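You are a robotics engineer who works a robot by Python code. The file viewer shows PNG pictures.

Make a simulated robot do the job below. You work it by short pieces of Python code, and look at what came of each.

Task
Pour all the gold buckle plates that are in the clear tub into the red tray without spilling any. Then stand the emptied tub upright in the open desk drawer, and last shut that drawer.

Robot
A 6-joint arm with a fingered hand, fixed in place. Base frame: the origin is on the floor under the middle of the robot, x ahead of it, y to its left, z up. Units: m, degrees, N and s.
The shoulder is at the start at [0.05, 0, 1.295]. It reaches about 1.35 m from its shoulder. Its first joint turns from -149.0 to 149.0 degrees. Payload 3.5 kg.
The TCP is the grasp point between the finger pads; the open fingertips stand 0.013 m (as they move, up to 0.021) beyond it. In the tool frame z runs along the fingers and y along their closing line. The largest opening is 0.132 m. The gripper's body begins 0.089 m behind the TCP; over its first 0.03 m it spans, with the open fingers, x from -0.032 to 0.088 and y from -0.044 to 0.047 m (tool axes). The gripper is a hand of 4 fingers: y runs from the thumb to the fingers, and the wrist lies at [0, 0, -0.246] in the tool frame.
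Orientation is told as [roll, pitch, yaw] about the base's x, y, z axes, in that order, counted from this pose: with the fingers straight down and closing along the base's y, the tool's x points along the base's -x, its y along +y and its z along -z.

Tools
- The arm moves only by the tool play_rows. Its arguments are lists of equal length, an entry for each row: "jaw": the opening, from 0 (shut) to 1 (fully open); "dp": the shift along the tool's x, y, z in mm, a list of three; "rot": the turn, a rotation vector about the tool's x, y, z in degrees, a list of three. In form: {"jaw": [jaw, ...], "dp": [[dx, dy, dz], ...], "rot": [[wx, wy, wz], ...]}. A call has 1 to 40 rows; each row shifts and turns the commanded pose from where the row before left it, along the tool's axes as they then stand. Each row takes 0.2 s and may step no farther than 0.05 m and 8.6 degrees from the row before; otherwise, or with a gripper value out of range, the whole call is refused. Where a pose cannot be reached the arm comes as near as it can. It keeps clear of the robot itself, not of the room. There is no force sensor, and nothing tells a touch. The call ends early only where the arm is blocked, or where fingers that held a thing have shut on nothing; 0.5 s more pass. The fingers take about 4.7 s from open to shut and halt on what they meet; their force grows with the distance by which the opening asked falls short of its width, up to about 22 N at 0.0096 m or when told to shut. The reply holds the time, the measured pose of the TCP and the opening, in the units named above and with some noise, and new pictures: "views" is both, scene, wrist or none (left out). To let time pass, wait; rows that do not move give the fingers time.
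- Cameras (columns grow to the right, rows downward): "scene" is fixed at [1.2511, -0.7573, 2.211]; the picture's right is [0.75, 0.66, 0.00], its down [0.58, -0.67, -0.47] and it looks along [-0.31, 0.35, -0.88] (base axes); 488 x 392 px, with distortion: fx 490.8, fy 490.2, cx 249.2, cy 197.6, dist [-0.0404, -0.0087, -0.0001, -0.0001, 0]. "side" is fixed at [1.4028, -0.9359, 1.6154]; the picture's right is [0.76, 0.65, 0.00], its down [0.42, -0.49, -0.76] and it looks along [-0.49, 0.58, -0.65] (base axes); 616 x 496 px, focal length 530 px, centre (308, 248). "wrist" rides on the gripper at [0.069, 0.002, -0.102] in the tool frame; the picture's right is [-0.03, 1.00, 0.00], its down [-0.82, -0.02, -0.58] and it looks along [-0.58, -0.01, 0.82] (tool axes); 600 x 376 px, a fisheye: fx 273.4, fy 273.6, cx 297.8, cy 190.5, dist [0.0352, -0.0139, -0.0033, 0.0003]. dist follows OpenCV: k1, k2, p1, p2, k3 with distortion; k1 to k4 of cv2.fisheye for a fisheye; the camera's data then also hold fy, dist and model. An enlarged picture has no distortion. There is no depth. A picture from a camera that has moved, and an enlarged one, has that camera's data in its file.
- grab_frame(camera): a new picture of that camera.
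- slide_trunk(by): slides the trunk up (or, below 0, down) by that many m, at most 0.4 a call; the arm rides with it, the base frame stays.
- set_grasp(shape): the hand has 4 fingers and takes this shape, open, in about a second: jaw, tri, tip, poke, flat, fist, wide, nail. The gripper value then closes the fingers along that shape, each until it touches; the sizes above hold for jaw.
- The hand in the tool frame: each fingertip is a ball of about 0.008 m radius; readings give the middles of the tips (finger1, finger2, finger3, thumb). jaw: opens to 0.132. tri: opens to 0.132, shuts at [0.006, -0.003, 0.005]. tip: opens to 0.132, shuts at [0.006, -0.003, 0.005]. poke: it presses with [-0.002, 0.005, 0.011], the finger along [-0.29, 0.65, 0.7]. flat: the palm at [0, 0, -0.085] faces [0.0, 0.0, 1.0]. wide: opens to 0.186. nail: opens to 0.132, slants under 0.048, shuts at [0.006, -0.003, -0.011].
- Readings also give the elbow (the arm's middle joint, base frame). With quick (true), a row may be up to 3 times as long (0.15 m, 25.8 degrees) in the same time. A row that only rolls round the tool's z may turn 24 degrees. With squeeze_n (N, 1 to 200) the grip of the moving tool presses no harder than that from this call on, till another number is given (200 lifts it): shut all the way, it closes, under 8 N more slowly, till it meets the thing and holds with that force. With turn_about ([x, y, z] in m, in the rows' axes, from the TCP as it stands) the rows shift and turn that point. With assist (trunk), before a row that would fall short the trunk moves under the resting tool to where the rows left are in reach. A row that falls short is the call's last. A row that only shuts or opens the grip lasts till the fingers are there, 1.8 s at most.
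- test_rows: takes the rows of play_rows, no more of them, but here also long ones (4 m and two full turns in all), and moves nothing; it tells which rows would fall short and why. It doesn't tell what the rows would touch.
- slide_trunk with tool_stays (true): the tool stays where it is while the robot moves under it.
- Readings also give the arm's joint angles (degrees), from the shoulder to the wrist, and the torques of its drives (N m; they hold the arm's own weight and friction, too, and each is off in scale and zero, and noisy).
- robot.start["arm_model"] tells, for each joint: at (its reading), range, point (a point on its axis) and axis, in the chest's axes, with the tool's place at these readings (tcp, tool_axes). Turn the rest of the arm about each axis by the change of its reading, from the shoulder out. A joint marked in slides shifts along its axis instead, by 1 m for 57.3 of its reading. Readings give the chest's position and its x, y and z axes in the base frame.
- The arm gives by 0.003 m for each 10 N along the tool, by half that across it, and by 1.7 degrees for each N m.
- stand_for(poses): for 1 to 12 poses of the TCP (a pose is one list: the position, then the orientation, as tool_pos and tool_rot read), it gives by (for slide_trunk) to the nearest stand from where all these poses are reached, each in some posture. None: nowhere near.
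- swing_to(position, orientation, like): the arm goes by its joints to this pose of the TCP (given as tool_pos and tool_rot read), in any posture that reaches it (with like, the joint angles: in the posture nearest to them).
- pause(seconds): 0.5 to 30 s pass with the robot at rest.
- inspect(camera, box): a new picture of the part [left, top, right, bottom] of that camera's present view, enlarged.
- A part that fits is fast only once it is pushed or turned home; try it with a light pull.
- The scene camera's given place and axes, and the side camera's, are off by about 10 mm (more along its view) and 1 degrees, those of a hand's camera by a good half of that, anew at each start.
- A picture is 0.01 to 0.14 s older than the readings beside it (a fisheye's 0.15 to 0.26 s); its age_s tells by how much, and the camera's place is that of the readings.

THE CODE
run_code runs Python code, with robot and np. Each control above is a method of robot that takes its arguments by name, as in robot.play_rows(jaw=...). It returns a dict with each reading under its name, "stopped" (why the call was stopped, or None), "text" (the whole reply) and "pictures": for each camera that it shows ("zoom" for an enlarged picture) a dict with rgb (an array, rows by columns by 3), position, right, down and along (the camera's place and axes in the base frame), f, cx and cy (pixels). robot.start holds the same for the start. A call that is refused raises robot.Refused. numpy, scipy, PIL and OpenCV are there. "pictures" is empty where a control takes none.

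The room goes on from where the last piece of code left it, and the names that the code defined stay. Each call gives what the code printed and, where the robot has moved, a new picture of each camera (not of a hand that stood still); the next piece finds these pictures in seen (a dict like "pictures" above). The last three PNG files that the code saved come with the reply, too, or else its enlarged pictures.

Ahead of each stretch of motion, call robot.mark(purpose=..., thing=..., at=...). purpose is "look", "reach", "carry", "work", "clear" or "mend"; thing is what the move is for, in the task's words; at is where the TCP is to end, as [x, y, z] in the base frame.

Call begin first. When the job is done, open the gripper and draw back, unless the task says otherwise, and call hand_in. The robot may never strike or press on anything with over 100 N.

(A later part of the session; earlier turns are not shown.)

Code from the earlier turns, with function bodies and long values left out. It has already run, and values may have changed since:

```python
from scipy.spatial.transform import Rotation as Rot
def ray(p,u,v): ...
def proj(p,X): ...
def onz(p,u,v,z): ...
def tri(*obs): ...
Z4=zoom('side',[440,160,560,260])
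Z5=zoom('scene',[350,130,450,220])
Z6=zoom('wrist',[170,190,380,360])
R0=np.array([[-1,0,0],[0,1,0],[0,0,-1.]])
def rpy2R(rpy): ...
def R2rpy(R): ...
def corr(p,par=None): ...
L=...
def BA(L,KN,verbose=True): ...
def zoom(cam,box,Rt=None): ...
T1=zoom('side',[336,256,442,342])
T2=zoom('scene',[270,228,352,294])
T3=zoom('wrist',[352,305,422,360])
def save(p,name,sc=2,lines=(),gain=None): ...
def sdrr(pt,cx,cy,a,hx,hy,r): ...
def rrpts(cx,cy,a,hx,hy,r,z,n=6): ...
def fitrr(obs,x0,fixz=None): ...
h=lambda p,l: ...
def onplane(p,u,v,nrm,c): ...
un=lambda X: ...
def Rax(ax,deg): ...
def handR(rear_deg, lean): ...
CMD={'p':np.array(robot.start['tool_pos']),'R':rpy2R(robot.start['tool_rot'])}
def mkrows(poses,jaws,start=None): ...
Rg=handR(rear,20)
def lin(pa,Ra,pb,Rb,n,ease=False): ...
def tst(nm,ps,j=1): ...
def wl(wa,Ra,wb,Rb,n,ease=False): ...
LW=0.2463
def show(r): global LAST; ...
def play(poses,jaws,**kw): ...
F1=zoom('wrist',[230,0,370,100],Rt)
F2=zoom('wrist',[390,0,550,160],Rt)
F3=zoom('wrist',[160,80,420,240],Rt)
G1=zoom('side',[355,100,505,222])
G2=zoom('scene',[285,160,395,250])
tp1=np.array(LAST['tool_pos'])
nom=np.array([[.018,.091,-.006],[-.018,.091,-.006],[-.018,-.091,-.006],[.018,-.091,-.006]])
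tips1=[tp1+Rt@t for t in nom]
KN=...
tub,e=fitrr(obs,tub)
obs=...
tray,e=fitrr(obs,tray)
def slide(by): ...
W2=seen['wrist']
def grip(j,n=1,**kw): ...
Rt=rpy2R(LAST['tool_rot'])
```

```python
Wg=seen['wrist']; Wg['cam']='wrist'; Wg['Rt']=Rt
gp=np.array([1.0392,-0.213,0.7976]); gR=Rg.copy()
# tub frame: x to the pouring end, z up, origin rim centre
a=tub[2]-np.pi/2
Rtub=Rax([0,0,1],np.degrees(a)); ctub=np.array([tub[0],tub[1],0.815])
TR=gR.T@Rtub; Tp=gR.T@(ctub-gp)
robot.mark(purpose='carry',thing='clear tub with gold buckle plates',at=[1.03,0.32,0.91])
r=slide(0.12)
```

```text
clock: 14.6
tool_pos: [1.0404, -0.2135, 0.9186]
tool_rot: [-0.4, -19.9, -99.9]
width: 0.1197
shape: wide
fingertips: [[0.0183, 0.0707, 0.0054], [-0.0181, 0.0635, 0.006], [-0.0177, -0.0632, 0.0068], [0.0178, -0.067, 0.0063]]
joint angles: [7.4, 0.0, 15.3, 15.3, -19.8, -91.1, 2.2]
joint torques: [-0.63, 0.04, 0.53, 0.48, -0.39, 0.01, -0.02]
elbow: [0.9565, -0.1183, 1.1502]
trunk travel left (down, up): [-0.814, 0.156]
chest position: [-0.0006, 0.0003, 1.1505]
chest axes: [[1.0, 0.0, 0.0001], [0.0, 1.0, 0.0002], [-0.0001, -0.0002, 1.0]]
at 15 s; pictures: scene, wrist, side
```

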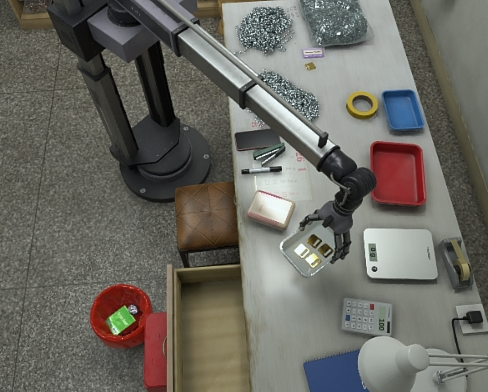

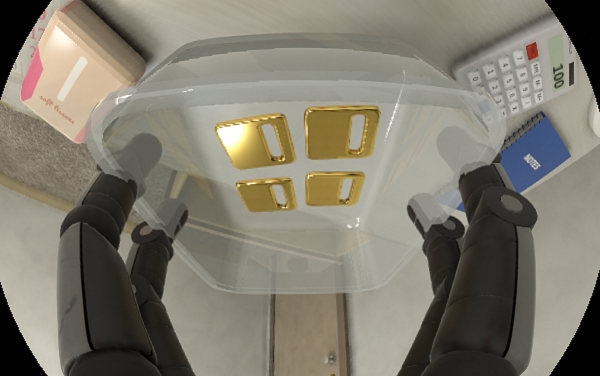

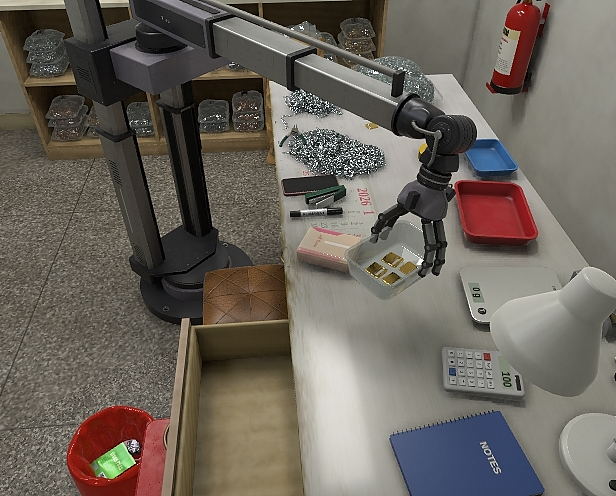

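```python
Wz=lambda:(CMD['p']-LW*CMD['R'][:,2])[2]
lipT=Tp+TR@np.array([0.087,0,0])
rimT=(TR@rrpts(0,0,0,0.089,0.0654,0.022,0).T).T+Tp
botT=(TR@rrpts(0,0,0,0.080,0.056,0.017,-0.055).T).T+Tp
handT=np.array([[-0.072,0,-0.11],[-0.072,0,-0.14],[-0.035,0.046,-0.09],[-0.035,-0.046,-0.09],[0.088,0,-0.089],[0.09,0,-0.13]])
def tiltR(phi,th): return handR(phi+180+0.42,20-th)
def pourpose(phi,th,lipxy,wz):
    R=tiltR(phi,th); p=np.r_[lipxy,0]-R@lipT; p[2]=wz+LW*R[2,2]; return p,R
def info(ps,step=1):
    for i,(p,R) in enumerate(ps):
        if i%step and i!=len(ps)-1: continue
        w=p-LW*R[:,2]; lo=(np.r_[rimT,botT]@R.T+p)[:,2].min(); hl=(handT@R.T+p)[:,2].min()
        print(i,'tilt %.0f'%np.degrees(np.arccos(np.clip((R@TR)[2,2],-1,1))),'lip',(p+R@lipT).round(3),'low %.3f hand %.3f'%(lo,hl),'wrist',w.round(3),'r %.3f'%np.hypot(w[0]-.05,w[1]))
def maxstep(ps):
    r=mkrows(ps,0); return np.linalg.norm(r['dp'],axis=1).max().round(1),np.linalg.norm(r['rot'],axis=1).max().round(1)
ss=lambda t:(lambda t:t*t*(3-2*t))(np.clip(t,0,1))
PHI=-73.; dirv=np.array([np.cos(np.radians(PHI)),np.sin(np.radians(PHI))])
LIP=tray[:2]-0.022*dirv
lip0=(CMD['p']+CMD['R']@lipT)[:2]; phi0=80-180-0.42
n=36; ps=[]
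for i in range(1,n+1):
    s_=ss(i/20); th=70*ss((i-14)/22)
    ps.append(pourpose(phi0+(PHI-phi0)*s_,th,lip0+(LIP-lip0)*s_,Wz()))
info(ps,2); print(maxstep(ps)); tst('carry',ps,0)
for wz,ths in [(1.075,(70,86)),(1.018,(86,96)),(0.978,(96,105)),(0.938,(105,114)),(0.898,(114,122))]:
    info([pourpose(PHI,t,LIP,wz) for t in ths])
sd=seen['side']; sd['cam']='side'
p,R=pourpose(PHI,100,LIP,0.978)
save(sd,'o.png',2,[(rimT@CMD['R'].T+np.array(LAST['tool_pos']),'lime'),(rimT@R.T+p,'yellow'),(botT@R.T+p,'cyan'),(rrpts(*tray),'white')])
```

```text
0 tilt 0 lip [ 1.019 -0.321  0.935] low 0.880 hand 0.971 wrist [ 1.052 -0.127  1.149] r 1.010
2 tilt 0 lip [ 1.021 -0.291  0.935] low 0.880 hand 0.971 wrist [ 1.05  -0.096  1.149] r 1.004
4 tilt 0 lip [ 1.025 -0.239  0.935] low 0.880 hand 0.971 wrist [ 1.044 -0.043  1.149] r 0.995
6 tilt 0 lip [ 1.03  -0.17   0.935] low 0.880 hand 0.971 wrist [1.037 0.027 1.149] r 0.988
8 tilt 0 lip [ 1.035 -0.091  0.935] low 0.880 hand 0.971 wrist [1.029 0.106 1.149] r 0.985
10 tilt 0 lip [ 1.041 -0.009  0.935] low 0.880 hand 0.971 wrist [1.021 0.187 1.149] r 0.989
12 tilt 0 lip [1.046 0.07  0.935] low 0.880 hand 0.971 wrist [1.013 0.264 1.149] r 0.999
14 tilt 0 lip [1.051 0.139 0.933] low 0.878 hand 0.971 wrist [1.007 0.329 1.149] r 1.012
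16 tilt 4 lip [1.055 0.192 0.923] low 0.868 hand 0.973 wrist [1.005 0.368 1.149] r 1.024
18 tilt 9 lip [1.057 0.221 0.906] low 0.853 hand 0.978 wrist [1.01  0.374 1.149] r 1.030
20 tilt 17 lip [1.057 0.225 0.887] low 0.836 hand 0.987 wrist [1.019 0.346 1.149] r 1.029
22 tilt 26 lip [1.057 0.225 0.871] low 0.824 hand 0.990 wrist [1.032 0.306 1.149] r 1.028
24 tilt 35 lip [1.057 0.225 0.86 ] low 0.819 hand 0.989 wrist [1.046 0.262 1.149] r 1.030
26 tilt 44 lip [1.057 0.225 0.858] low 0.823 hand 0.992 wrist [1.06  0.216 1.149] r 1.033
28 tilt 53 lip [1.057 0.225 0.863] low 0.835 hand 0.995 wrist [1.073 0.174 1.149] r 1.038
30 tilt 61 lip [1.057 0.225 0.872] low 0.851 hand 0.998 wrist [1.084 0.138 1.149] r 1.044
32 tilt 66 lip [1.057 0.225 0.883] low 0.867 hand 1.003 wrist [1.092 0.113 1.149] r 1.049
34 tilt 70 lip [1.057 0.225 0.89 ] low 0.877 hand 1.005 wrist [1.097 0.099 1.149] r 1.051
35 tilt 70 lip [1.057 0.225 0.89 ] low 0.878 hand 1.006 wrist [1.097 0.097 1.149] r 1.052
(np.float64(40.9), np.float64(4.8))
carry would fall short: row 14 (row 14: the arm can't take that pose from this posture; short by 0.011 m and 1.0 degrees; another posture of the arm reaches the last pose; with assist the robot looks for a place from which the rows are 
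0 tilt 70 lip [1.057 0.225 0.817] low 0.804 hand 0.932 wrist [1.097 0.097 1.075] r 1.052
1 tilt 86 lip [1.057 0.225 0.864] low 0.861 hand 0.954 wrist [1.117 0.034 1.075] r 1.068
0 tilt 86 lip [1.057 0.225 0.807] low 0.804 hand 0.897 wrist [1.117 0.034 1.018] r 1.068
1 tilt 96 lip [1.057 0.225 0.845] low 0.842 hand 0.915 wrist [1.127 0.002 1.018] r 1.077
0 tilt 96 lip [1.057 0.225 0.805] low 0.802 hand 0.875 wrist [1.127 0.002 0.978] r 1.077
1 tilt 105 lip [1.057 0.225 0.843] low 0.841 hand 0.894 wrist [ 1.134 -0.021  0.978] r 1.085
0 tilt 105 lip [1.057 0.225 0.803] low 0.801 hand 0.854 wrist [ 1.134 -0.021  0.938] r 1.085
1 tilt 114 lip [1.057 0.225 0.845] low 0.843 hand 0.874 wrist [ 1.14  -0.038  0.938] r 1.090
0 tilt 114 lip [1.057 0.225 0.805] low 0.803 hand 0.834 wrist [ 1.14  -0.038  0.898] r 1.090
1 tilt 122 lip [1.057 0.225 0.845] low 0.843 hand 0.850 wrist [ 1.143 -0.048  0.898] r 1.094
at 15 s; pictures: scene, wrist, side, o.png
```

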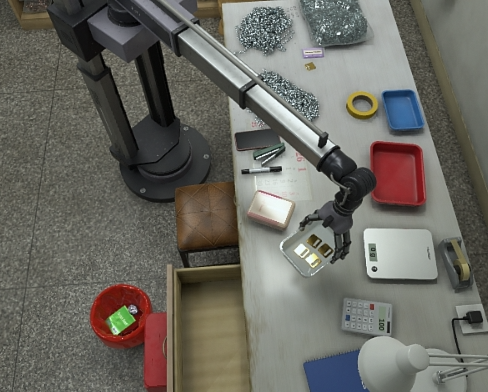

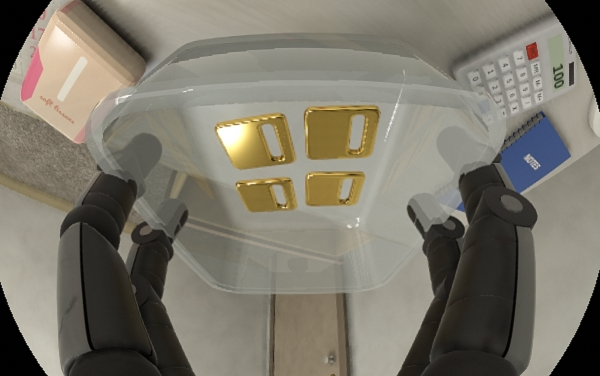

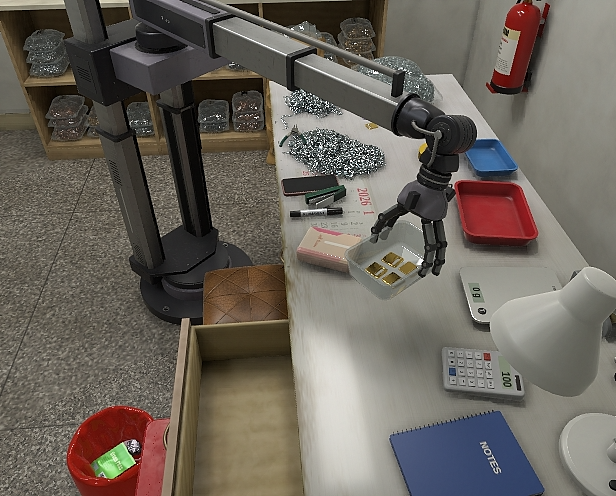

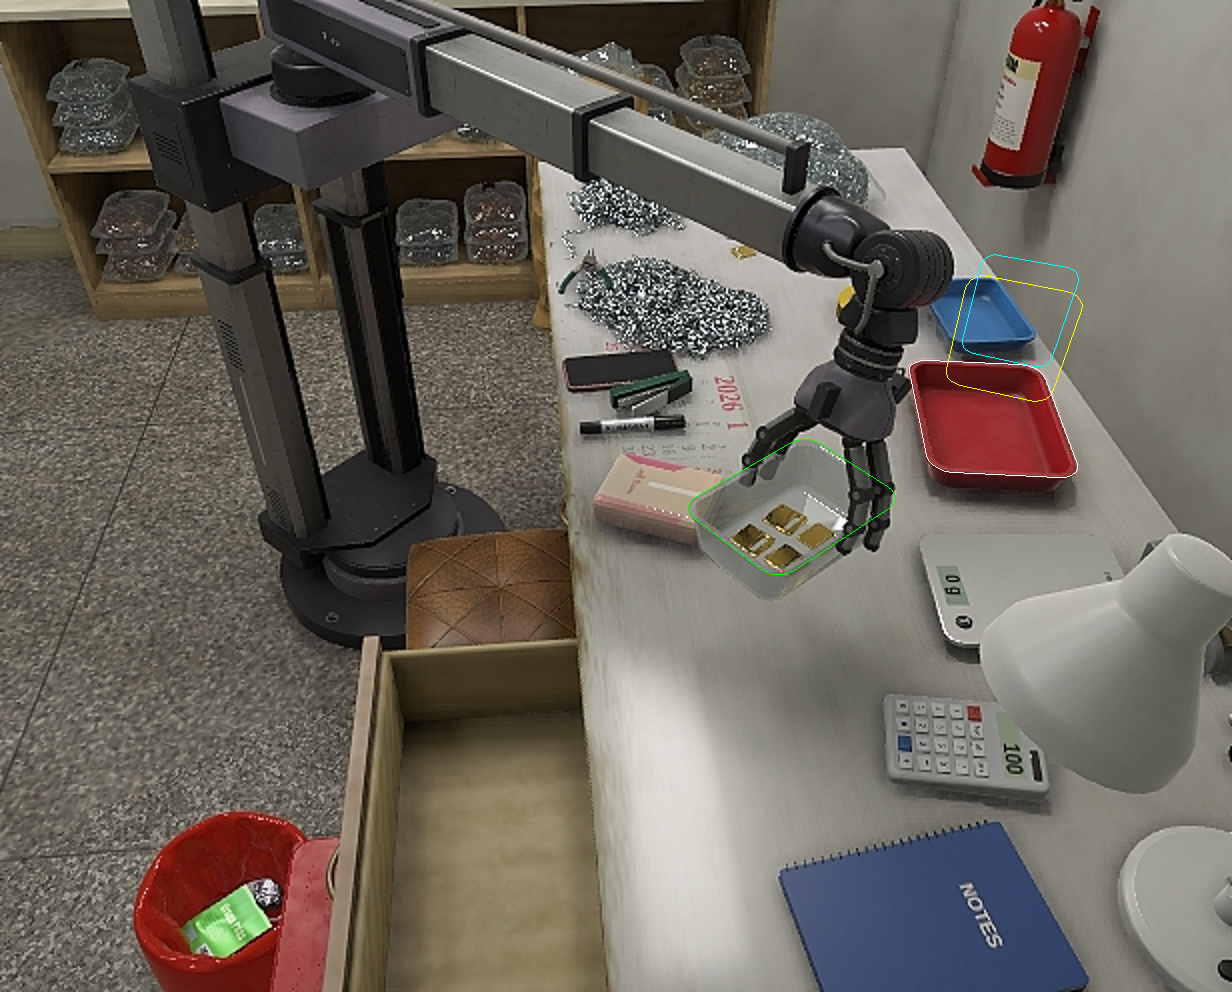

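```python
import re
def play(poses,jaws,**kw):
    r=robot.play_rows(**mkrows(poses,jaws),**kw)
    m=re.search(r'approached as far as the arm can: row (\d+)',r['text'])
    r['short']=int(m.group(1)) if m else None
    if r['short'] or r['stopped']:
        CMD['p']=np.array(r['tool_pos']); CMD['R']=rpy2R(r['tool_rot']); print('!!! ENDED EARLY',r['short'],r['stopped'])
    else: CMD['p'],CMD['R']=poses[-1]
    show(r); print('err',np.array(r['tool_pos'])-CMD['p'],np.degrees(Rot.from_matrix(rpy2R(r['tool_rot'])@CMD['R'].T).as_rotvec()))
    return r
robot.mark(purpose='work',thing='pour the gold buckle plates from the clear tub into the red tray',at=ps[-1][0].round(3).tolist())
r=play(ps,0.0)
H1=zoom('side',[420,90,600,260]); H2=zoom('scene',[345,100,475,220])
```

```text
!!! ENDED EARLY 15 None
clock: 17.9
tool_pos: [1.0265, 0.2273, 0.9178]
tool_rot: [-0.3, -19.5, -78.3]
width: 0.1198
shape: wide
fingertips: [[0.018, 0.0721, 0.0058], [-0.0181, 0.0635, 0.006], [-0.0177, -0.0632, 0.0068], [0.0178, -0.067, 0.0063]]
joint angles: [-17.8, 0.0, 15.1, 15.1, -19.4, -92.2, 5.7]
joint torques: [0.15, 0.05, -0.22, -0.22, -0.39, 0.03, -0.04]
elbow: [0.9168, 0.278, 1.1481]
out of reach, approached as far as the arm can: row 15 (row 15: the arm can't take that pose from this posture; short by 0.022 m and 1.0 degrees)
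joints allow a turn about the tool's z of: [160.0, -170.0]
trunk travel left (down, up): [-0.814, 0.156]
chest position: [0.0008, -0.0003, 1.1491]
chest axes: [[1.0, 0.0001, -0.0001], [-0.0001, 1.0, 0.0002], [0.0001, -0.0002, 1.0]]
err [0. 0. 0.] [0. 0. 0.]
at 18 s; pictures: scene, wrist, side, 106_zoom.png, 107_zoom.png
```

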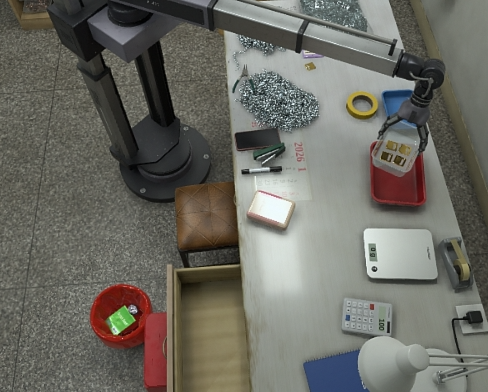

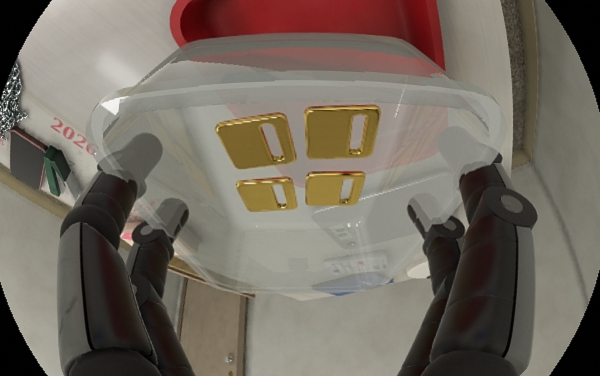

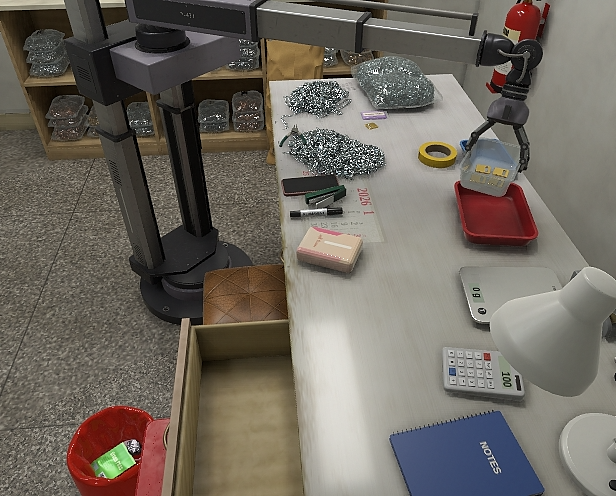

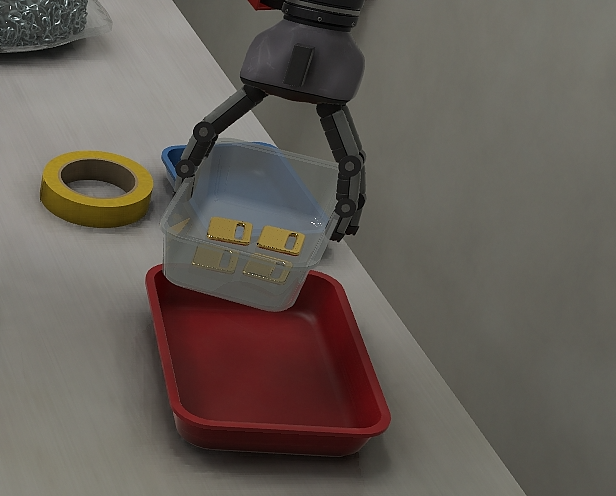

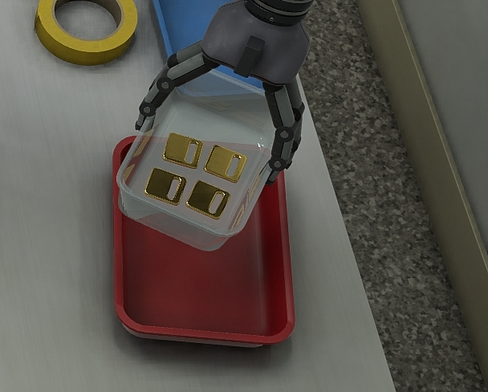

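```python
AM=robot.start['arm_model']
def fk(q):
    p=np.array(AM['tcp'],float); R=R0.copy()
    for i in reversed(range(7)):
        ax=np.array(AM['axis'][i],float)
        if not ax.any(): continue
        ax=np.where(np.abs(ax)<1e-3,0,ax); ax/=np.linalg.norm(ax); d=q[i]-AM['at'][i]; pt=np.array(AM['point'][i])
        if AM['slides'][i]: p=p+ax*d/57.3
        else: M=Rax(ax,d); p=pt+M@(p-pt); R=M@R
    return p,R
def sync():
    p,R=fk(LAST['joint angles']); p=p+[0,0,LAST['chest position'][2]]
    Rm=rpy2R(LAST['tool_rot'])
    print('fk',p,R2rpy(R),'meas',LAST['tool_pos'],LAST['tool_rot'])
    CMD['R']=Rot.from_matrix([R,Rm]).mean().as_matrix(); CMD['p']=(p+np.array(LAST['tool_pos']))/2
sync()
def curtilt():
    Rb=CMD['R']@TR; y=Rb[:,1]; phi=np.degrees(np.arctan2(y[1],y[0]))-90
    f=np.array([np.cos(np.radians(phi)),np.sin(np.radians(phi)),0])
    return phi,np.degrees(np.arctan2(Rb[:,2]@f,Rb[2,2]))
phi0,th0=curtilt(); print(phi0,th0)
lip0=(CMD['p']+CMD['R']@lipT)[:2]
ps=[]
for i in range(1,23):
    s_=ss(i/10); th=th0+(70-th0)*ss(i/22)
    ps.append(pourpose(phi0+(PHI-phi0)*s_,th,lip0+(LIP-lip0)*s_,Wz()))
info(ps,3); print(maxstep(ps)); t=tst('tilt',ps,0)
```

```text
fk [1.025  0.2271 0.917 ] [ -0.1855 -19.5187 -78.2442] meas [1.0265, 0.2273, 0.9178] [-0.3, -19.5, -78.3]
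-78.77652221664682 0.4887900134114588
0 tilt 1 lip [1.049 0.12  0.932] low 0.878 hand 0.972 wrist [1.009 0.309 1.15 ] r 1.008
3 tilt 7 lip [1.052 0.155 0.914] low 0.861 hand 0.976 wrist [1.011 0.321 1.15 ] r 1.013
6 tilt 17 lip [1.055 0.202 0.887] low 0.836 hand 0.988 wrist [1.021 0.322 1.15 ] r 1.022
9 tilt 31 lip [1.057 0.225 0.865] low 0.821 hand 0.989 wrist [1.039 0.283 1.15 ] r 1.029
12 tilt 45 lip [1.057 0.225 0.859] low 0.825 hand 0.993 wrist [1.06  0.215 1.15 ] r 1.033
15 tilt 57 lip [1.057 0.225 0.868] low 0.844 hand 0.997 wrist [1.079 0.154 1.15 ] r 1.041
18 tilt 66 lip [1.057 0.225 0.884] low 0.868 hand 1.003 wrist [1.092 0.113 1.15 ] r 1.049
21 tilt 70 lip [1.057 0.225 0.891] low 0.879 hand 1.007 wrist [1.097 0.097 1.15 ] r 1.052
(np.float64(15.9), np.float64(4.7))
tilt would fall short: row 3, 10, 11, 12, 13, 14, 15, 16, 17, 18, 19, 20, 21 (row 3: the arm can't take that pose from this posture; short by 0.012 m and 2.0 degrees; no clear posture reaches the last pose from here; it does with the t
at 18 s; pictures: scene, wrist, side
```

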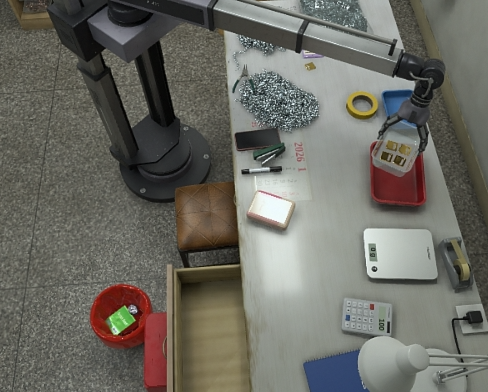

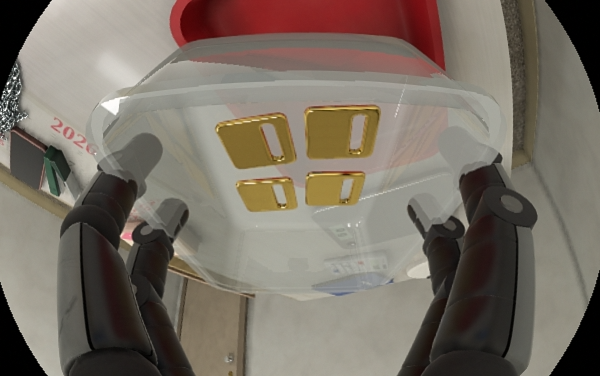

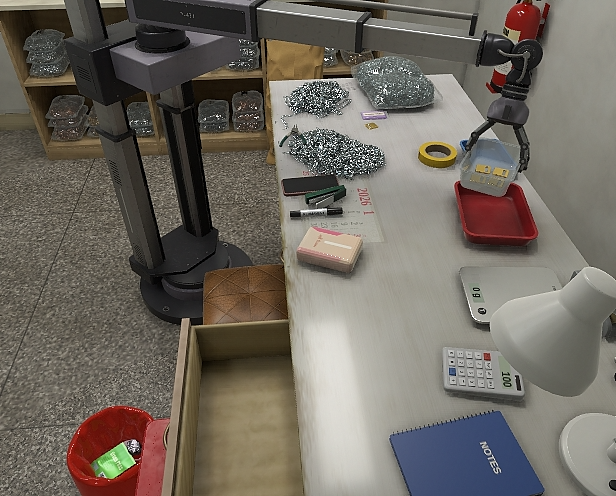

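```python
print(t['text'])
def fails(ps,j=0):
    t=robot.test_rows(**mkrows(ps,j))
    if 'every row is in reach' in t['text']: return []
    return [int(x) for x in re.search(r'row ([\d, ]+)\(',t['text']).group(1).replace(' ','').split(',')]
for dz in np.arange(-6,6.1,1):
    d=np.array([0,0,dz/1000])
    print(dz,fails([(CMD['p']+d,CMD['R'])]),fails([(p+d,R) for p,R in ps]))
```

```text
would fall short: row 3, 10, 11, 12, 13, 14, 15, 16, 17, 18, 19, 20, 21 (row 3: the arm can't take that pose from this posture; short by 0.012 m and 2.0 degrees; no clear posture reaches the last pose from here; it does with the tool turned by [3.0, -9.0, -11.0] degrees about the base axes; with assist the robot looks for a place from which the rows are in reach)
fingertips at the last pose, as now bent (base frame): [[1.105, 0.315, 1.006], [1.104, 0.291, 0.978], [0.983, 0.252, 0.977], [0.972, 0.273, 1.005]]
-6.0 [1] [1, 10, 12, 13, 14, 15, 16, 17, 18, 19, 20, 21]
-5.0 [1] [1, 10, 12, 13, 14, 15, 16, 17, 18, 19, 20, 21]
-4.0 [] []
-3.0 [] [15, 17, 19]
-2.0 [] [12, 14, 15, 16, 17, 18, 19, 21]
-1.0 [] [8, 10, 11, 12, 13, 14, 15, 16, 17, 18, 19, 20, 21]
0.0 [] [3, 10, 11, 12, 13, 14, 15, 16, 17, 18, 19, 20, 21]
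1.0 [] [2, 11, 12, 13, 14, 15, 16, 17, 18, 19, 20, 21]
2.0 [1] [1, 10, 12, 13, 14, 15, 16, 17, 18, 19, 20, 21]
3.0 [1] [1, 10, 12, 13, 14, 15, 16, 17, 18, 19, 20, 21]
4.0 [1] [1, 10, 12, 13, 14, 15, 16, 17, 18, 19, 20, 21]
5.0 [1] [1, 10, 12, 13, 14, 15, 16, 17, 18, 19, 20, 21]
6.0 [1] [1, 10, 12, 13, 14, 15, 16, 17, 18, 19, 20, 21]
at 18 s; pictures: scene, wrist, side
```

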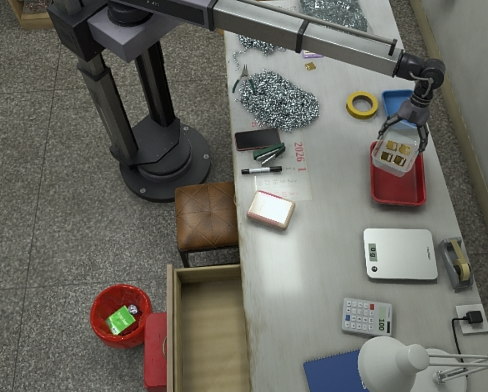

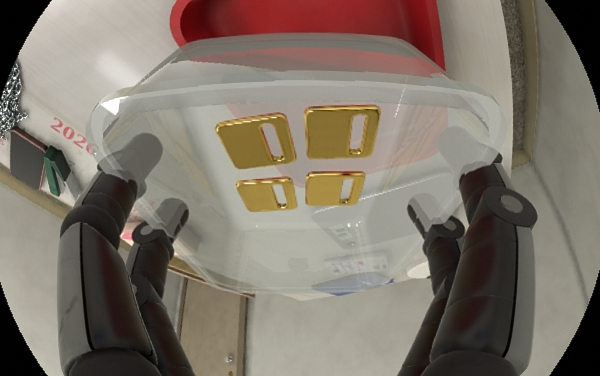

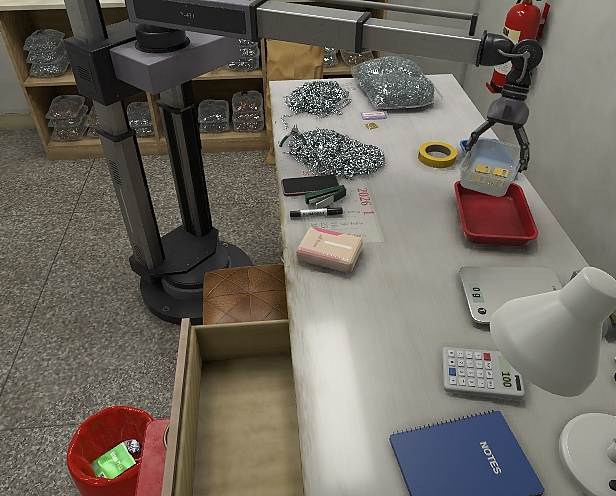

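```python
import time
def window(prefix,pose,c=0.0,span=6,step=1.0):
    ok=[]
    for dz in np.arange(c-span,c+span+.01,step):
        f=fails(prefix+[(pose[0]+[0,0,dz/1000],pose[1])])
        if not f: ok.append(dz)
    return (min(ok),max(ok)) if ok else None
t0=time.time()
def centre(ps,verbose=True):
    out=[];c=0;log=[]
    for p,R in ps:
        w=window(out,(p,R),c,5)
        if w is None: print('no window',len(out)); return None
        c=(w[0]+w[1])/2; log.append((float(w[0]),float(w[1]))); out.append((p+[0,0,c/1000],R))
    if verbose: print(log)
    return out
ps2=centre(ps); print(time.time()-t0)
for d in ([0,-.04,0],[0,-.2,0],[0,.2,0],[-.2,0,0]):
    print(d,window([],(CMD['p']+d,CMD['R']),0,10))
```

```text
[(-4.0, 1.0), (-4.5, -0.5), (-4.5, -0.5), (-5.5, -1.5), (-4.5, -0.5), (-5.5, -1.5), (-5.5, -1.5), (-5.5, -1.5), (-6.5, -1.5), (-8.0, -2.0), (-9.0, -2.0), (-8.5, -2.5), (-9.5, -2.5), (-8.0, -4.0), (-11.0, -3.0), (-9.0, -4.0), (-8.5, -3.5), (-11.0, -3.0), (-11.0, -3.0), (-10.0, -2.0), (-11.0, -3.0), (-10.0, -3.0)]
58.17480683326721
[0, -0.04, 0] (np.float64(-4.0), np.float64(0.0))
[0, -0.2, 0] (np.float64(-5.0), np.float64(-2.0))
[0, 0.2, 0] (np.float64(-4.0), np.float64(-2.0))
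[-0.2, 0, 0] (np.float64(-3.0), np.float64(-1.0))
at 18 s; pictures: scene, wrist, side
```

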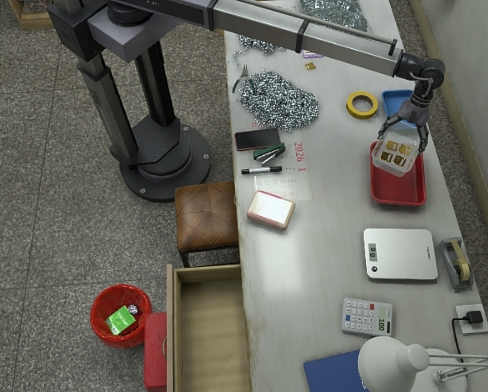

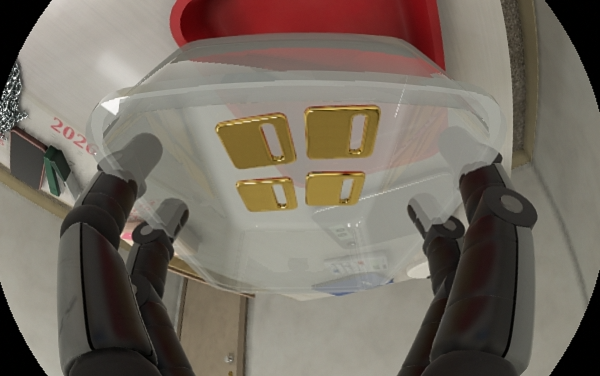

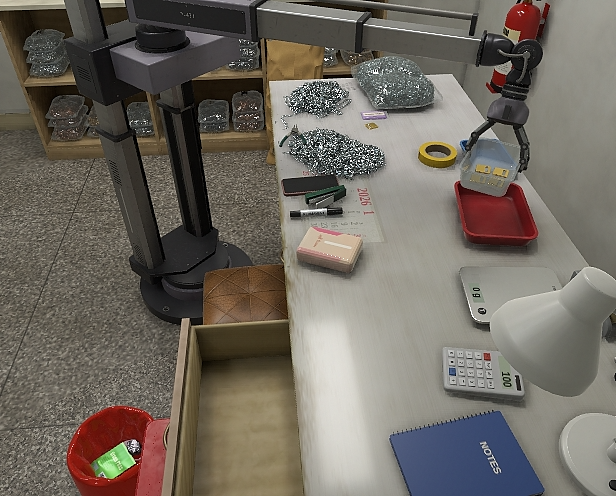

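```python
offs=np.array([(a[0]-b[0])[2] for a,b in zip(ps2,ps)])
sm=np.convolve(np.r_[offs[0],offs,offs[-1]],[.25,.5,.25],'valid')
ps3=[(p+[0,0,o],R) for (p,R),o in zip(ps,sm)]
f=fails(ps3); print(f)
if not f:
    robot.mark(purpose='work',thing='pour the gold buckle plates from the clear tub into the red tray',at=ps3[-1][0].round(3).tolist())
    r=play(ps3,0.0)
    H1=zoom('side',[420,90,600,260]); H2=zoom('scene',[345,100,475,220])
```

```text
[]
clock: 22.8
tool_pos: [1.0396, 0.2773, 0.9894]
tool_rot: [0.3, 49.7, -72.1]
width: 0.1194
shape: wide
fingertips: [[0.0177, 0.0705, 0.0047], [-0.0181, 0.0635, 0.006], [-0.0177, -0.0632, 0.0068], [0.0178, -0.067, 0.0063]]
joint angles: [-5.4, 0.0, 16.4, 16.4, 49.0, -99.2, -8.2]
joint torques: [0.13, 0.04, -0.29, -0.28, 1.1, -0.16, 0.01]
elbow: [0.9947, 0.0907, 1.151]
joints allow a turn about the tool's z of: [180.0, -160.0]
trunk travel left (down, up): [-0.814, 0.156]
chest position: [0.0008, -0.0001, 1.1491]
chest axes: [[1.0, 0.0, -0.0001], [0.0, 1.0, 0.0], [0.0001, 0.0, 1.0]]
err [-0.0012  0.0001  0.0048] [-0.2272 -0.2753  0.2507]
at 23 s; pictures: scene, wrist, side, 467_zoom.png, 468_zoom.png
```

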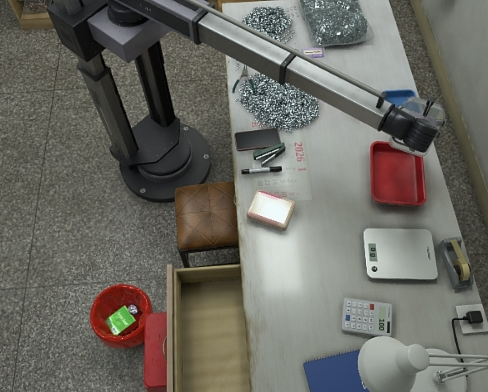

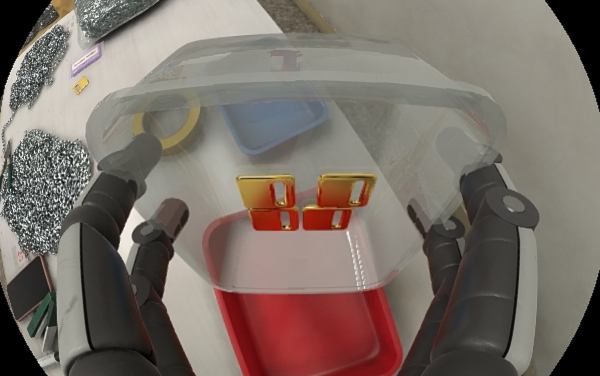

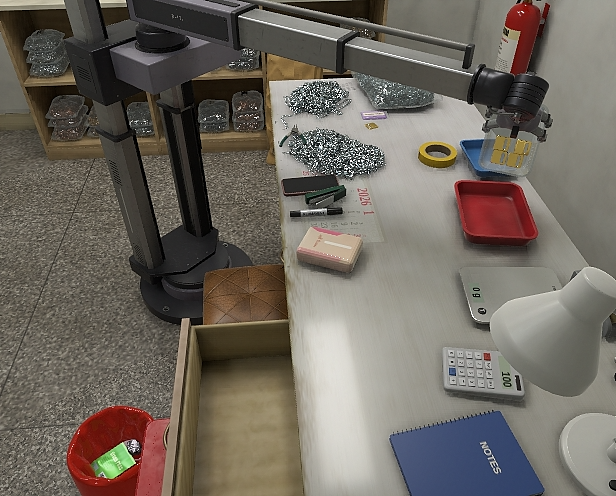

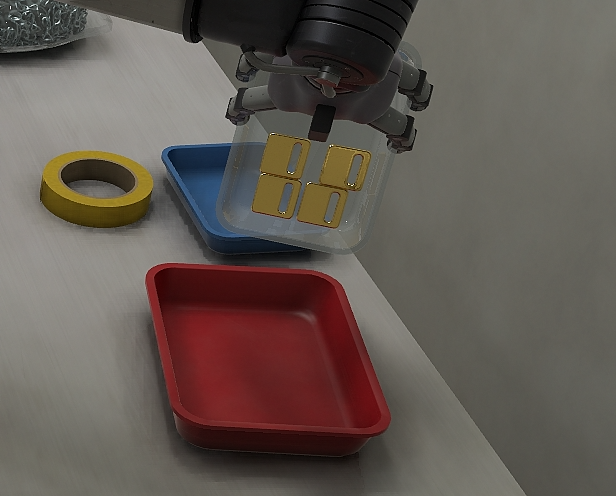

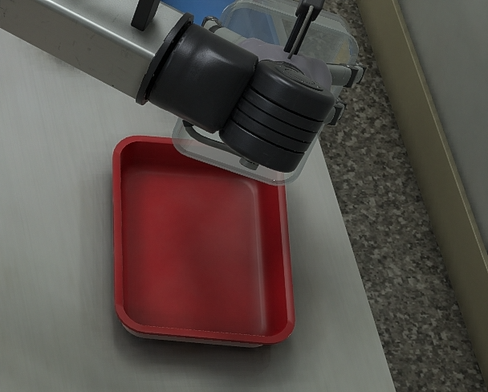

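```python
def state():
    p=np.array(LAST['tool_pos']);R=rpy2R(LAST['tool_rot']); info([(p,R)]); return p,R
p,R=state()
robot.mark(purpose='work',thing='pour the gold buckle plates from the clear tub into the red tray',at=(p-[0,0,0.072]).round(3).tolist())
r=slide(-0.072)
p,R=state()
w=robot.grab_frame(camera='wrist')['pictures']['wrist']; w['cam']='wrist'; w['Rt']=R
lipline=np.array([p+R@(Tp+TR@np.array([0.087,y,0])) for y in np.linspace(-.055,.055,5)]); sh=lipline.copy(); sh[:,2]=0.763
save(w,'w.png',2,[(rrpts(*tray,n=8),'white'),(rimT@R.T+p,'lime'),(sh,'yellow')])
H1=zoom('side',[420,110,600,260]); save(H1,'s.png',1.5,[(rrpts(*tray,n=8),'white'),(rimT@R.T+p,'lime'),(sh,'yellow')])
```

```text
0 tilt 70 lip [1.057 0.225 0.89 ] low 0.877 hand 1.006 wrist [1.096 0.098 1.149] r 1.051
clock: 24.2
tool_pos: [1.0414, 0.2784, 0.9186]
tool_rot: [0.3, 49.7, -72.1]
width: 0.1196
shape: wide
fingertips: [[0.0177, 0.0705, 0.0047], [-0.0181, 0.0635, 0.006], [-0.0177, -0.0632, 0.0068], [0.0178, -0.067, 0.0063]]
joint angles: [-5.4, 0.0, 16.4, 16.4, 49.1, -99.2, -8.2]
joint torques: [-0.25, 0.04, -0.26, -0.06, 1.01, -0.1, 0.0]
elbow: [0.9974, 0.0889, 1.076]
trunk travel left (down, up): [-0.742, 0.228]
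chest position: [0.0004, -0.0007, 1.0778]
chest axes: [[1.0, 0.0, -0.0001], [0.0, 1.0, 0.0], [0.0001, 0.0, 1.0]]
0 tilt 70 lip [1.059 0.226 0.819] low 0.806 hand 0.935 wrist [1.098 0.099 1.078] r 1.053
at 24 s; pictures: scene, wrist, side, w.png, s.png
```

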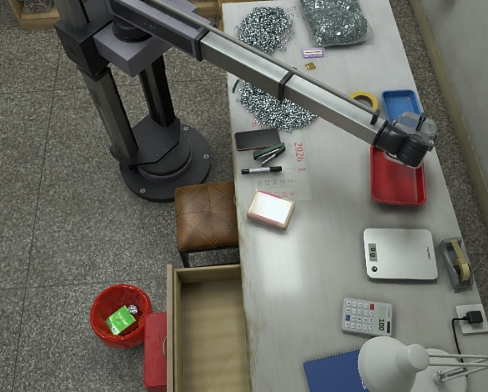

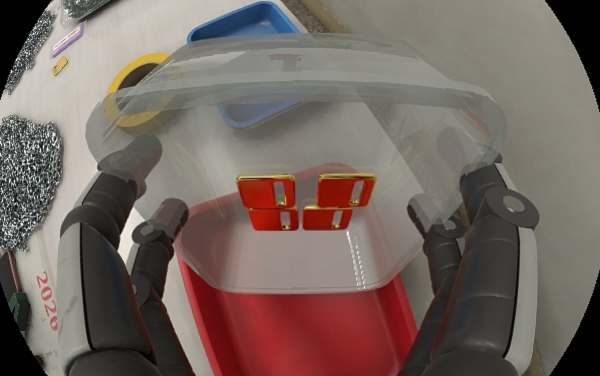

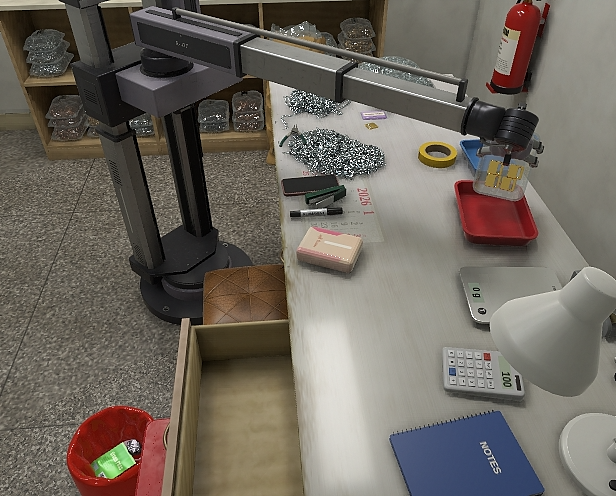

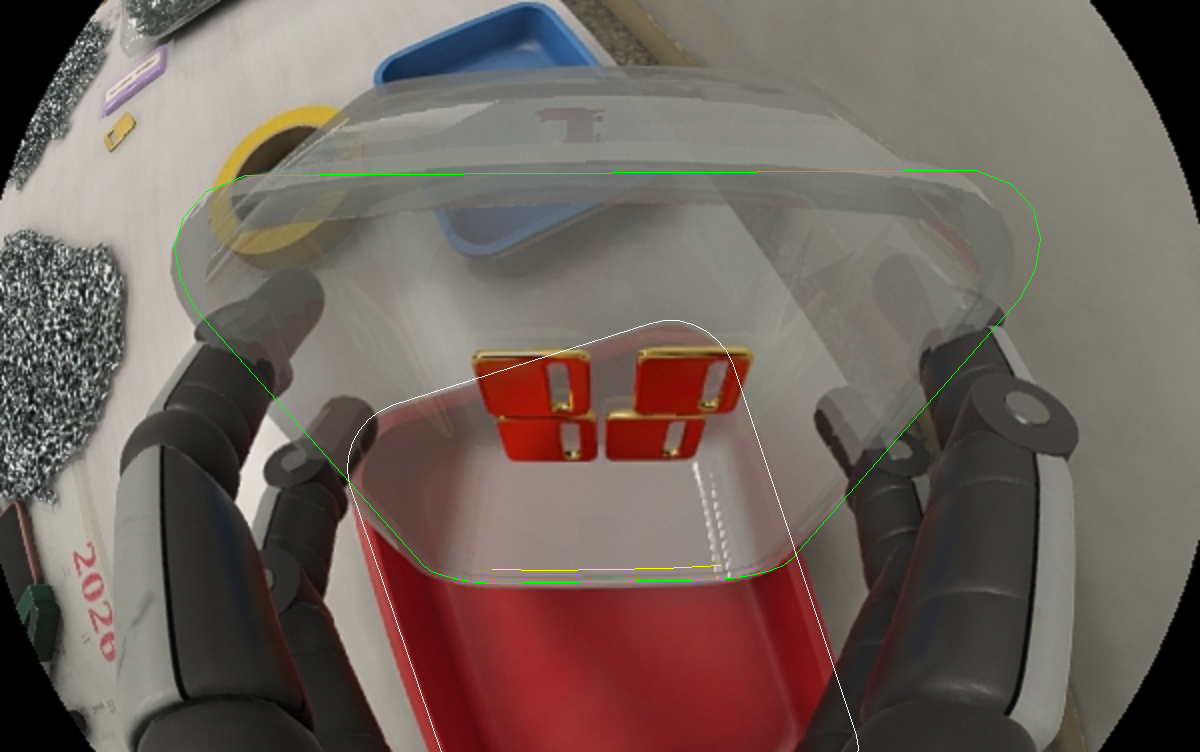

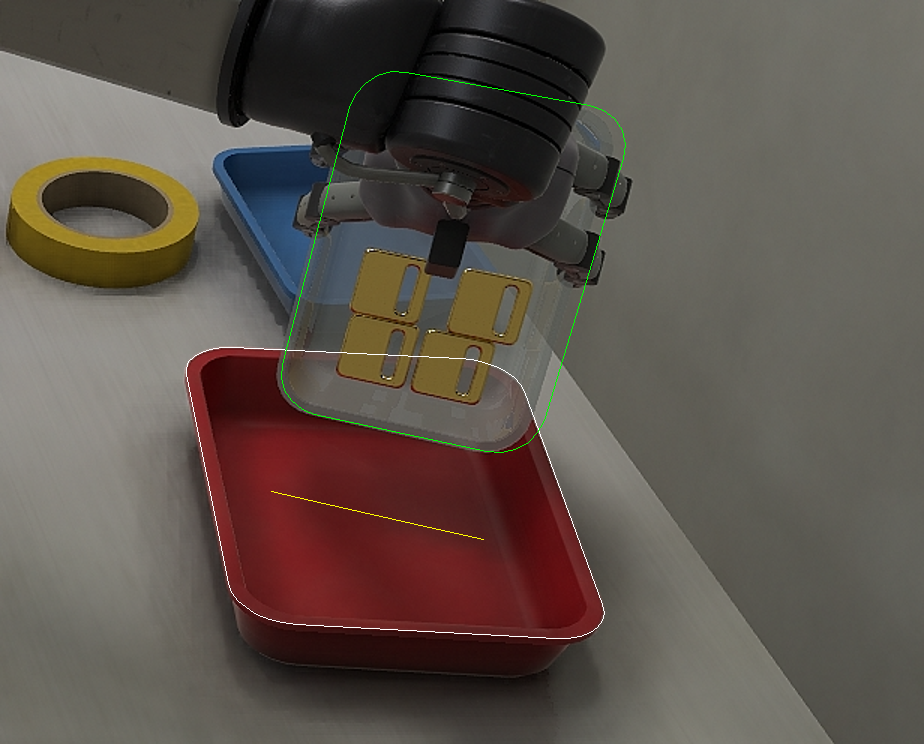

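```python
LIP=tray[:2]-0.032*dirv
def centred(ps,j=0,probe=None):
    # find the accepted height band at a few rows and keep to its middle
    n=len(ps); idx=probe or sorted(set([0,n//3,2*n//3,n-1])); xs=[];cs=[]
    for i in idx:
        c0=cs[-1] if cs else 0; ok=[]
        for c in np.arange(c0-6,c0+6.1,1.0):
            o=np.interp(np.arange(i+1),xs+[i],cs+[c])
            if not fails([(p+[0,0,z/1000],R) for (p,R),z in zip(ps[:i+1],o)],j): ok.append(c)
        if not ok: print('no band at',i); return None
        xs.append(i); cs.append(float(np.median(ok))); print(i,min(ok),max(ok),end='; ')
    o=np.interp(np.arange(n),xs,cs); out=[(p+[0,0,z/1000],R) for (p,R),z in zip(ps,o)]
    f=fails(out,j); print('fails',f)
    return None if f else out
def tilt_to(th1,n):
    sync(); phi0,th0=curtilt(); lip0=(CMD['p']+CMD['R']@lipT)[:2]
    ps=[pourpose(phi0+(PHI-phi0)*ss(i/n),th0+(th1-th0)*ss(i/n),lip0+(LIP-lip0)*ss(i/n),Wz()) for i in range(1,n+1)]
    q=centred(ps); assert q is not None
    robot.mark(purpose='work',thing='pour the gold buckle plates from the clear tub into the red tray',at=q[-1][0].round(3).tolist())
    r=play(q,0.0); state(); assert not r['short'] and not r['stopped']
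def lower_to(zlow):
    p,R=state(); lo=(np.r_[rimT,botT]@R.T+p)[:,2].min()
    robot.mark(purpose='work',thing='pour the gold buckle plates from the clear tub into the red tray',at=(p+[0,0,zlow-lo]).round(3).tolist())
    slide(zlow-lo); state()
tilt_to(87,6)
lower_to(0.801)
```

```text
fk [1.0414 0.2783 0.9186] [  0.3744  49.7344 -72.0169] meas [1.0414, 0.2784, 0.9186] [0.3, 49.7, -72.1]
0 -6.0 3.0; 2 -2.5 3.5; 4 -2.5 4.5; 5 -5.0 4.0; fails []
clock: 25.8
tool_pos: [1.0466, 0.2579, 0.9795]
tool_rot: [0.6, 67.0, -72.0]
width: 0.1196
shape: wide
fingertips: [[0.0177, 0.0705, 0.0047], [-0.0181, 0.0635, 0.006], [-0.0177, -0.0632, 0.0068], [0.0178, -0.067, 0.0063]]
joint angles: [-2.2, 0.0, 16.8, 16.8, 66.2, -104.0, -6.4]
joint torques: [0.0, 0.06, -0.27, -0.33, 1.37, -0.24, 0.0]
elbow: [1.0124, 0.0379, 1.0798]
joints allow a turn about the tool's z of: [170.0, -160.0]
trunk travel left (down, up): [-0.742, 0.228]
chest position: [0.0005, -0.0007, 1.0778]
chest axes: [[1.0, 0.0, -0.0003], [0.0, 1.0, 0.0], [0.0003, 0.0, 1.0]]
err [-0.0007  0.0012 -0.0016] [ 0.0713 -0.2233  0.0277]
0 tilt 87 lip [1.054 0.236 0.868] low 0.866 hand 0.956 wrist [1.114 0.041 1.076] r 1.065
0 tilt 87 lip [1.054 0.236 0.868] low 0.866 hand 0.956 wrist [1.114 0.041 1.076] r 1.065
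clock: 27.1
tool_pos: [1.0457, 0.2569, 0.9163]
tool_rot: [0.0, 67.1, -72.4]
width: 0.1196
shape: wide
fingertips: [[0.0177, 0.0705, 0.0047], [-0.0181, 0.0635, 0.006], [-0.0177, -0.0632, 0.0068], [0.0178, -0.067, 0.0063]]
joint angles: [-2.2, 0.0, 16.8, 16.8, 66.3, -104.1, -6.1]
joint torques: [0.22, 0.05, 0.28, 0.26, 1.39, -0.14, 0.05]
elbow: [1.0153, 0.0359, 1.0122]
trunk travel left (down, up): [-0.677, 0.293]
chest position: [0.0006, 0.0001, 1.0107]
chest axes: [[1.0, 0.0, -0.0001], [0.0, 1.0, 0.0], [0.0001, 0.0, 1.0]]
0 tilt 87 lip [1.053 0.235 0.805] low 0.802 hand 0.893 wrist [1.114 0.041 1.012] r 1.065
at 27 s; pictures: scene, wrist, side
```

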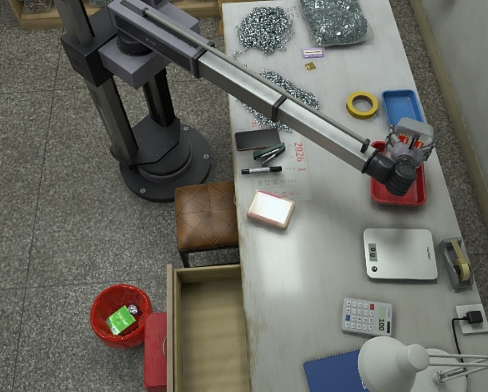

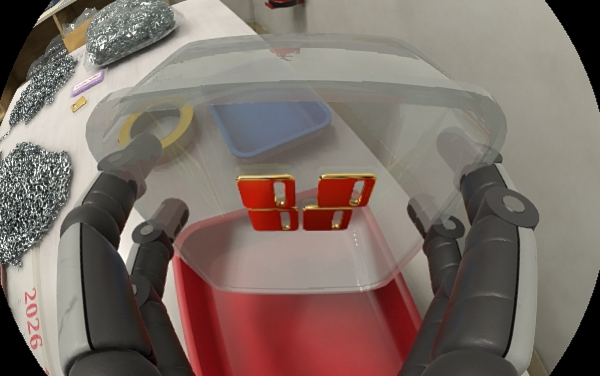

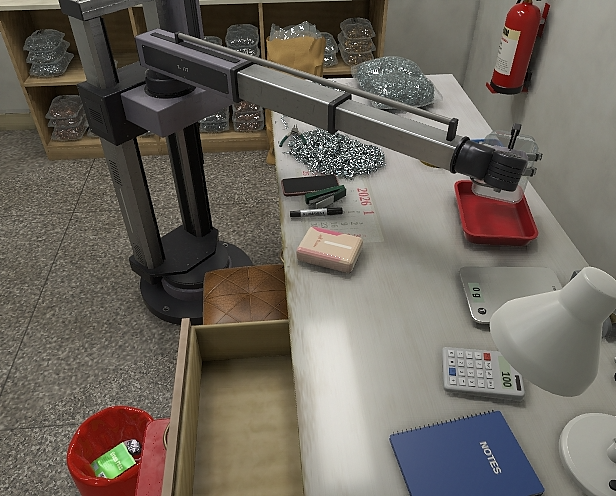

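```python
tilt_to(97,6)
lower_to(0.801)
H1=zoom('wrist',[160,150,440,376],rpy2R(LAST['tool_rot']))
```

```text
fk [1.0474 0.2572 0.9146] [ -0.0046  67.0556 -72.4671] meas [1.0457, 0.2569, 0.9163] [0.0, 67.1, -72.4]
0 -5.0 3.0; 2 -3.0 4.0; 4 -2.5 4.5; 5 -4.0 4.0; fails []
clock: 28.8
tool_pos: [1.0527, 0.2389, 0.9574]
tool_rot: [1.1, 77.0, -71.4]
width: 0.1196
shape: wide
fingertips: [[0.0177, 0.0705, 0.0047], [-0.0181, 0.0635, 0.006], [-0.0177, -0.0632, 0.0068], [0.0178, -0.067, 0.0063]]
joint angles: [-0.5, 0.0, 17.1, 17.1, 76.4, -106.5, -4.2]
joint torques: [-0.53, 0.06, 0.05, -0.46, 1.3, -0.08, 0.01]
elbow: [1.0244, 0.01, 1.011]
joints allow a turn about the tool's z of: [170.0, -160.0]
trunk travel left (down, up): [-0.677, 0.293]
chest position: [0.0006, 0.0001, 1.0107]
chest axes: [[1.0, 0.0, -0.0001], [0.0, 1.0, 0.0], [0.0001, 0.0, 1.0]]
err [-0.0005  0.001   0.0014] [ 0.0765 -0.2353  0.1082]
0 tilt 97 lip [1.054 0.236 0.844] low 0.841 hand 0.912 wrist [1.125 0.01  1.013] r 1.075
0 tilt 97 lip [1.054 0.236 0.844] low 0.841 hand 0.912 wrist [1.125 0.01  1.013] r 1.075
clock: 29.7
tool_pos: [1.0535, 0.2404, 0.915]
tool_rot: [1.0, 77.0, -71.4]
width: 0.1196
shape: wide
fingertips: [[0.0177, 0.0705, 0.0047], [-0.0181, 0.0635, 0.006], [-0.0177, -0.0632, 0.0068], [0.0178, -0.067, 0.0063]]
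joint angles: [-0.5, 0.0, 17.1, 17.1, 76.4, -106.5, -4.2]
joint torques: [0.05, 0.05, -0.22, -0.26, 1.24, -0.1, 0.03]
elbow: [1.0266, 0.0106, 0.9699]
trunk travel left (down, up): [-0.637, 0.333]
chest position: [-0.0001, 0.0005, 0.971]
chest axes: [[1.0, 0.0, -0.0001], [0.0, 1.0, 0.0], [0.0001, 0.0, 1.0]]
0 tilt 97 lip [1.055 0.237 0.801] low 0.799 hand 0.870 wrist [1.126 0.012 0.97 ] r 1.076
at 30 s; pictures: scene, wrist, side, 585_zoom.png
```

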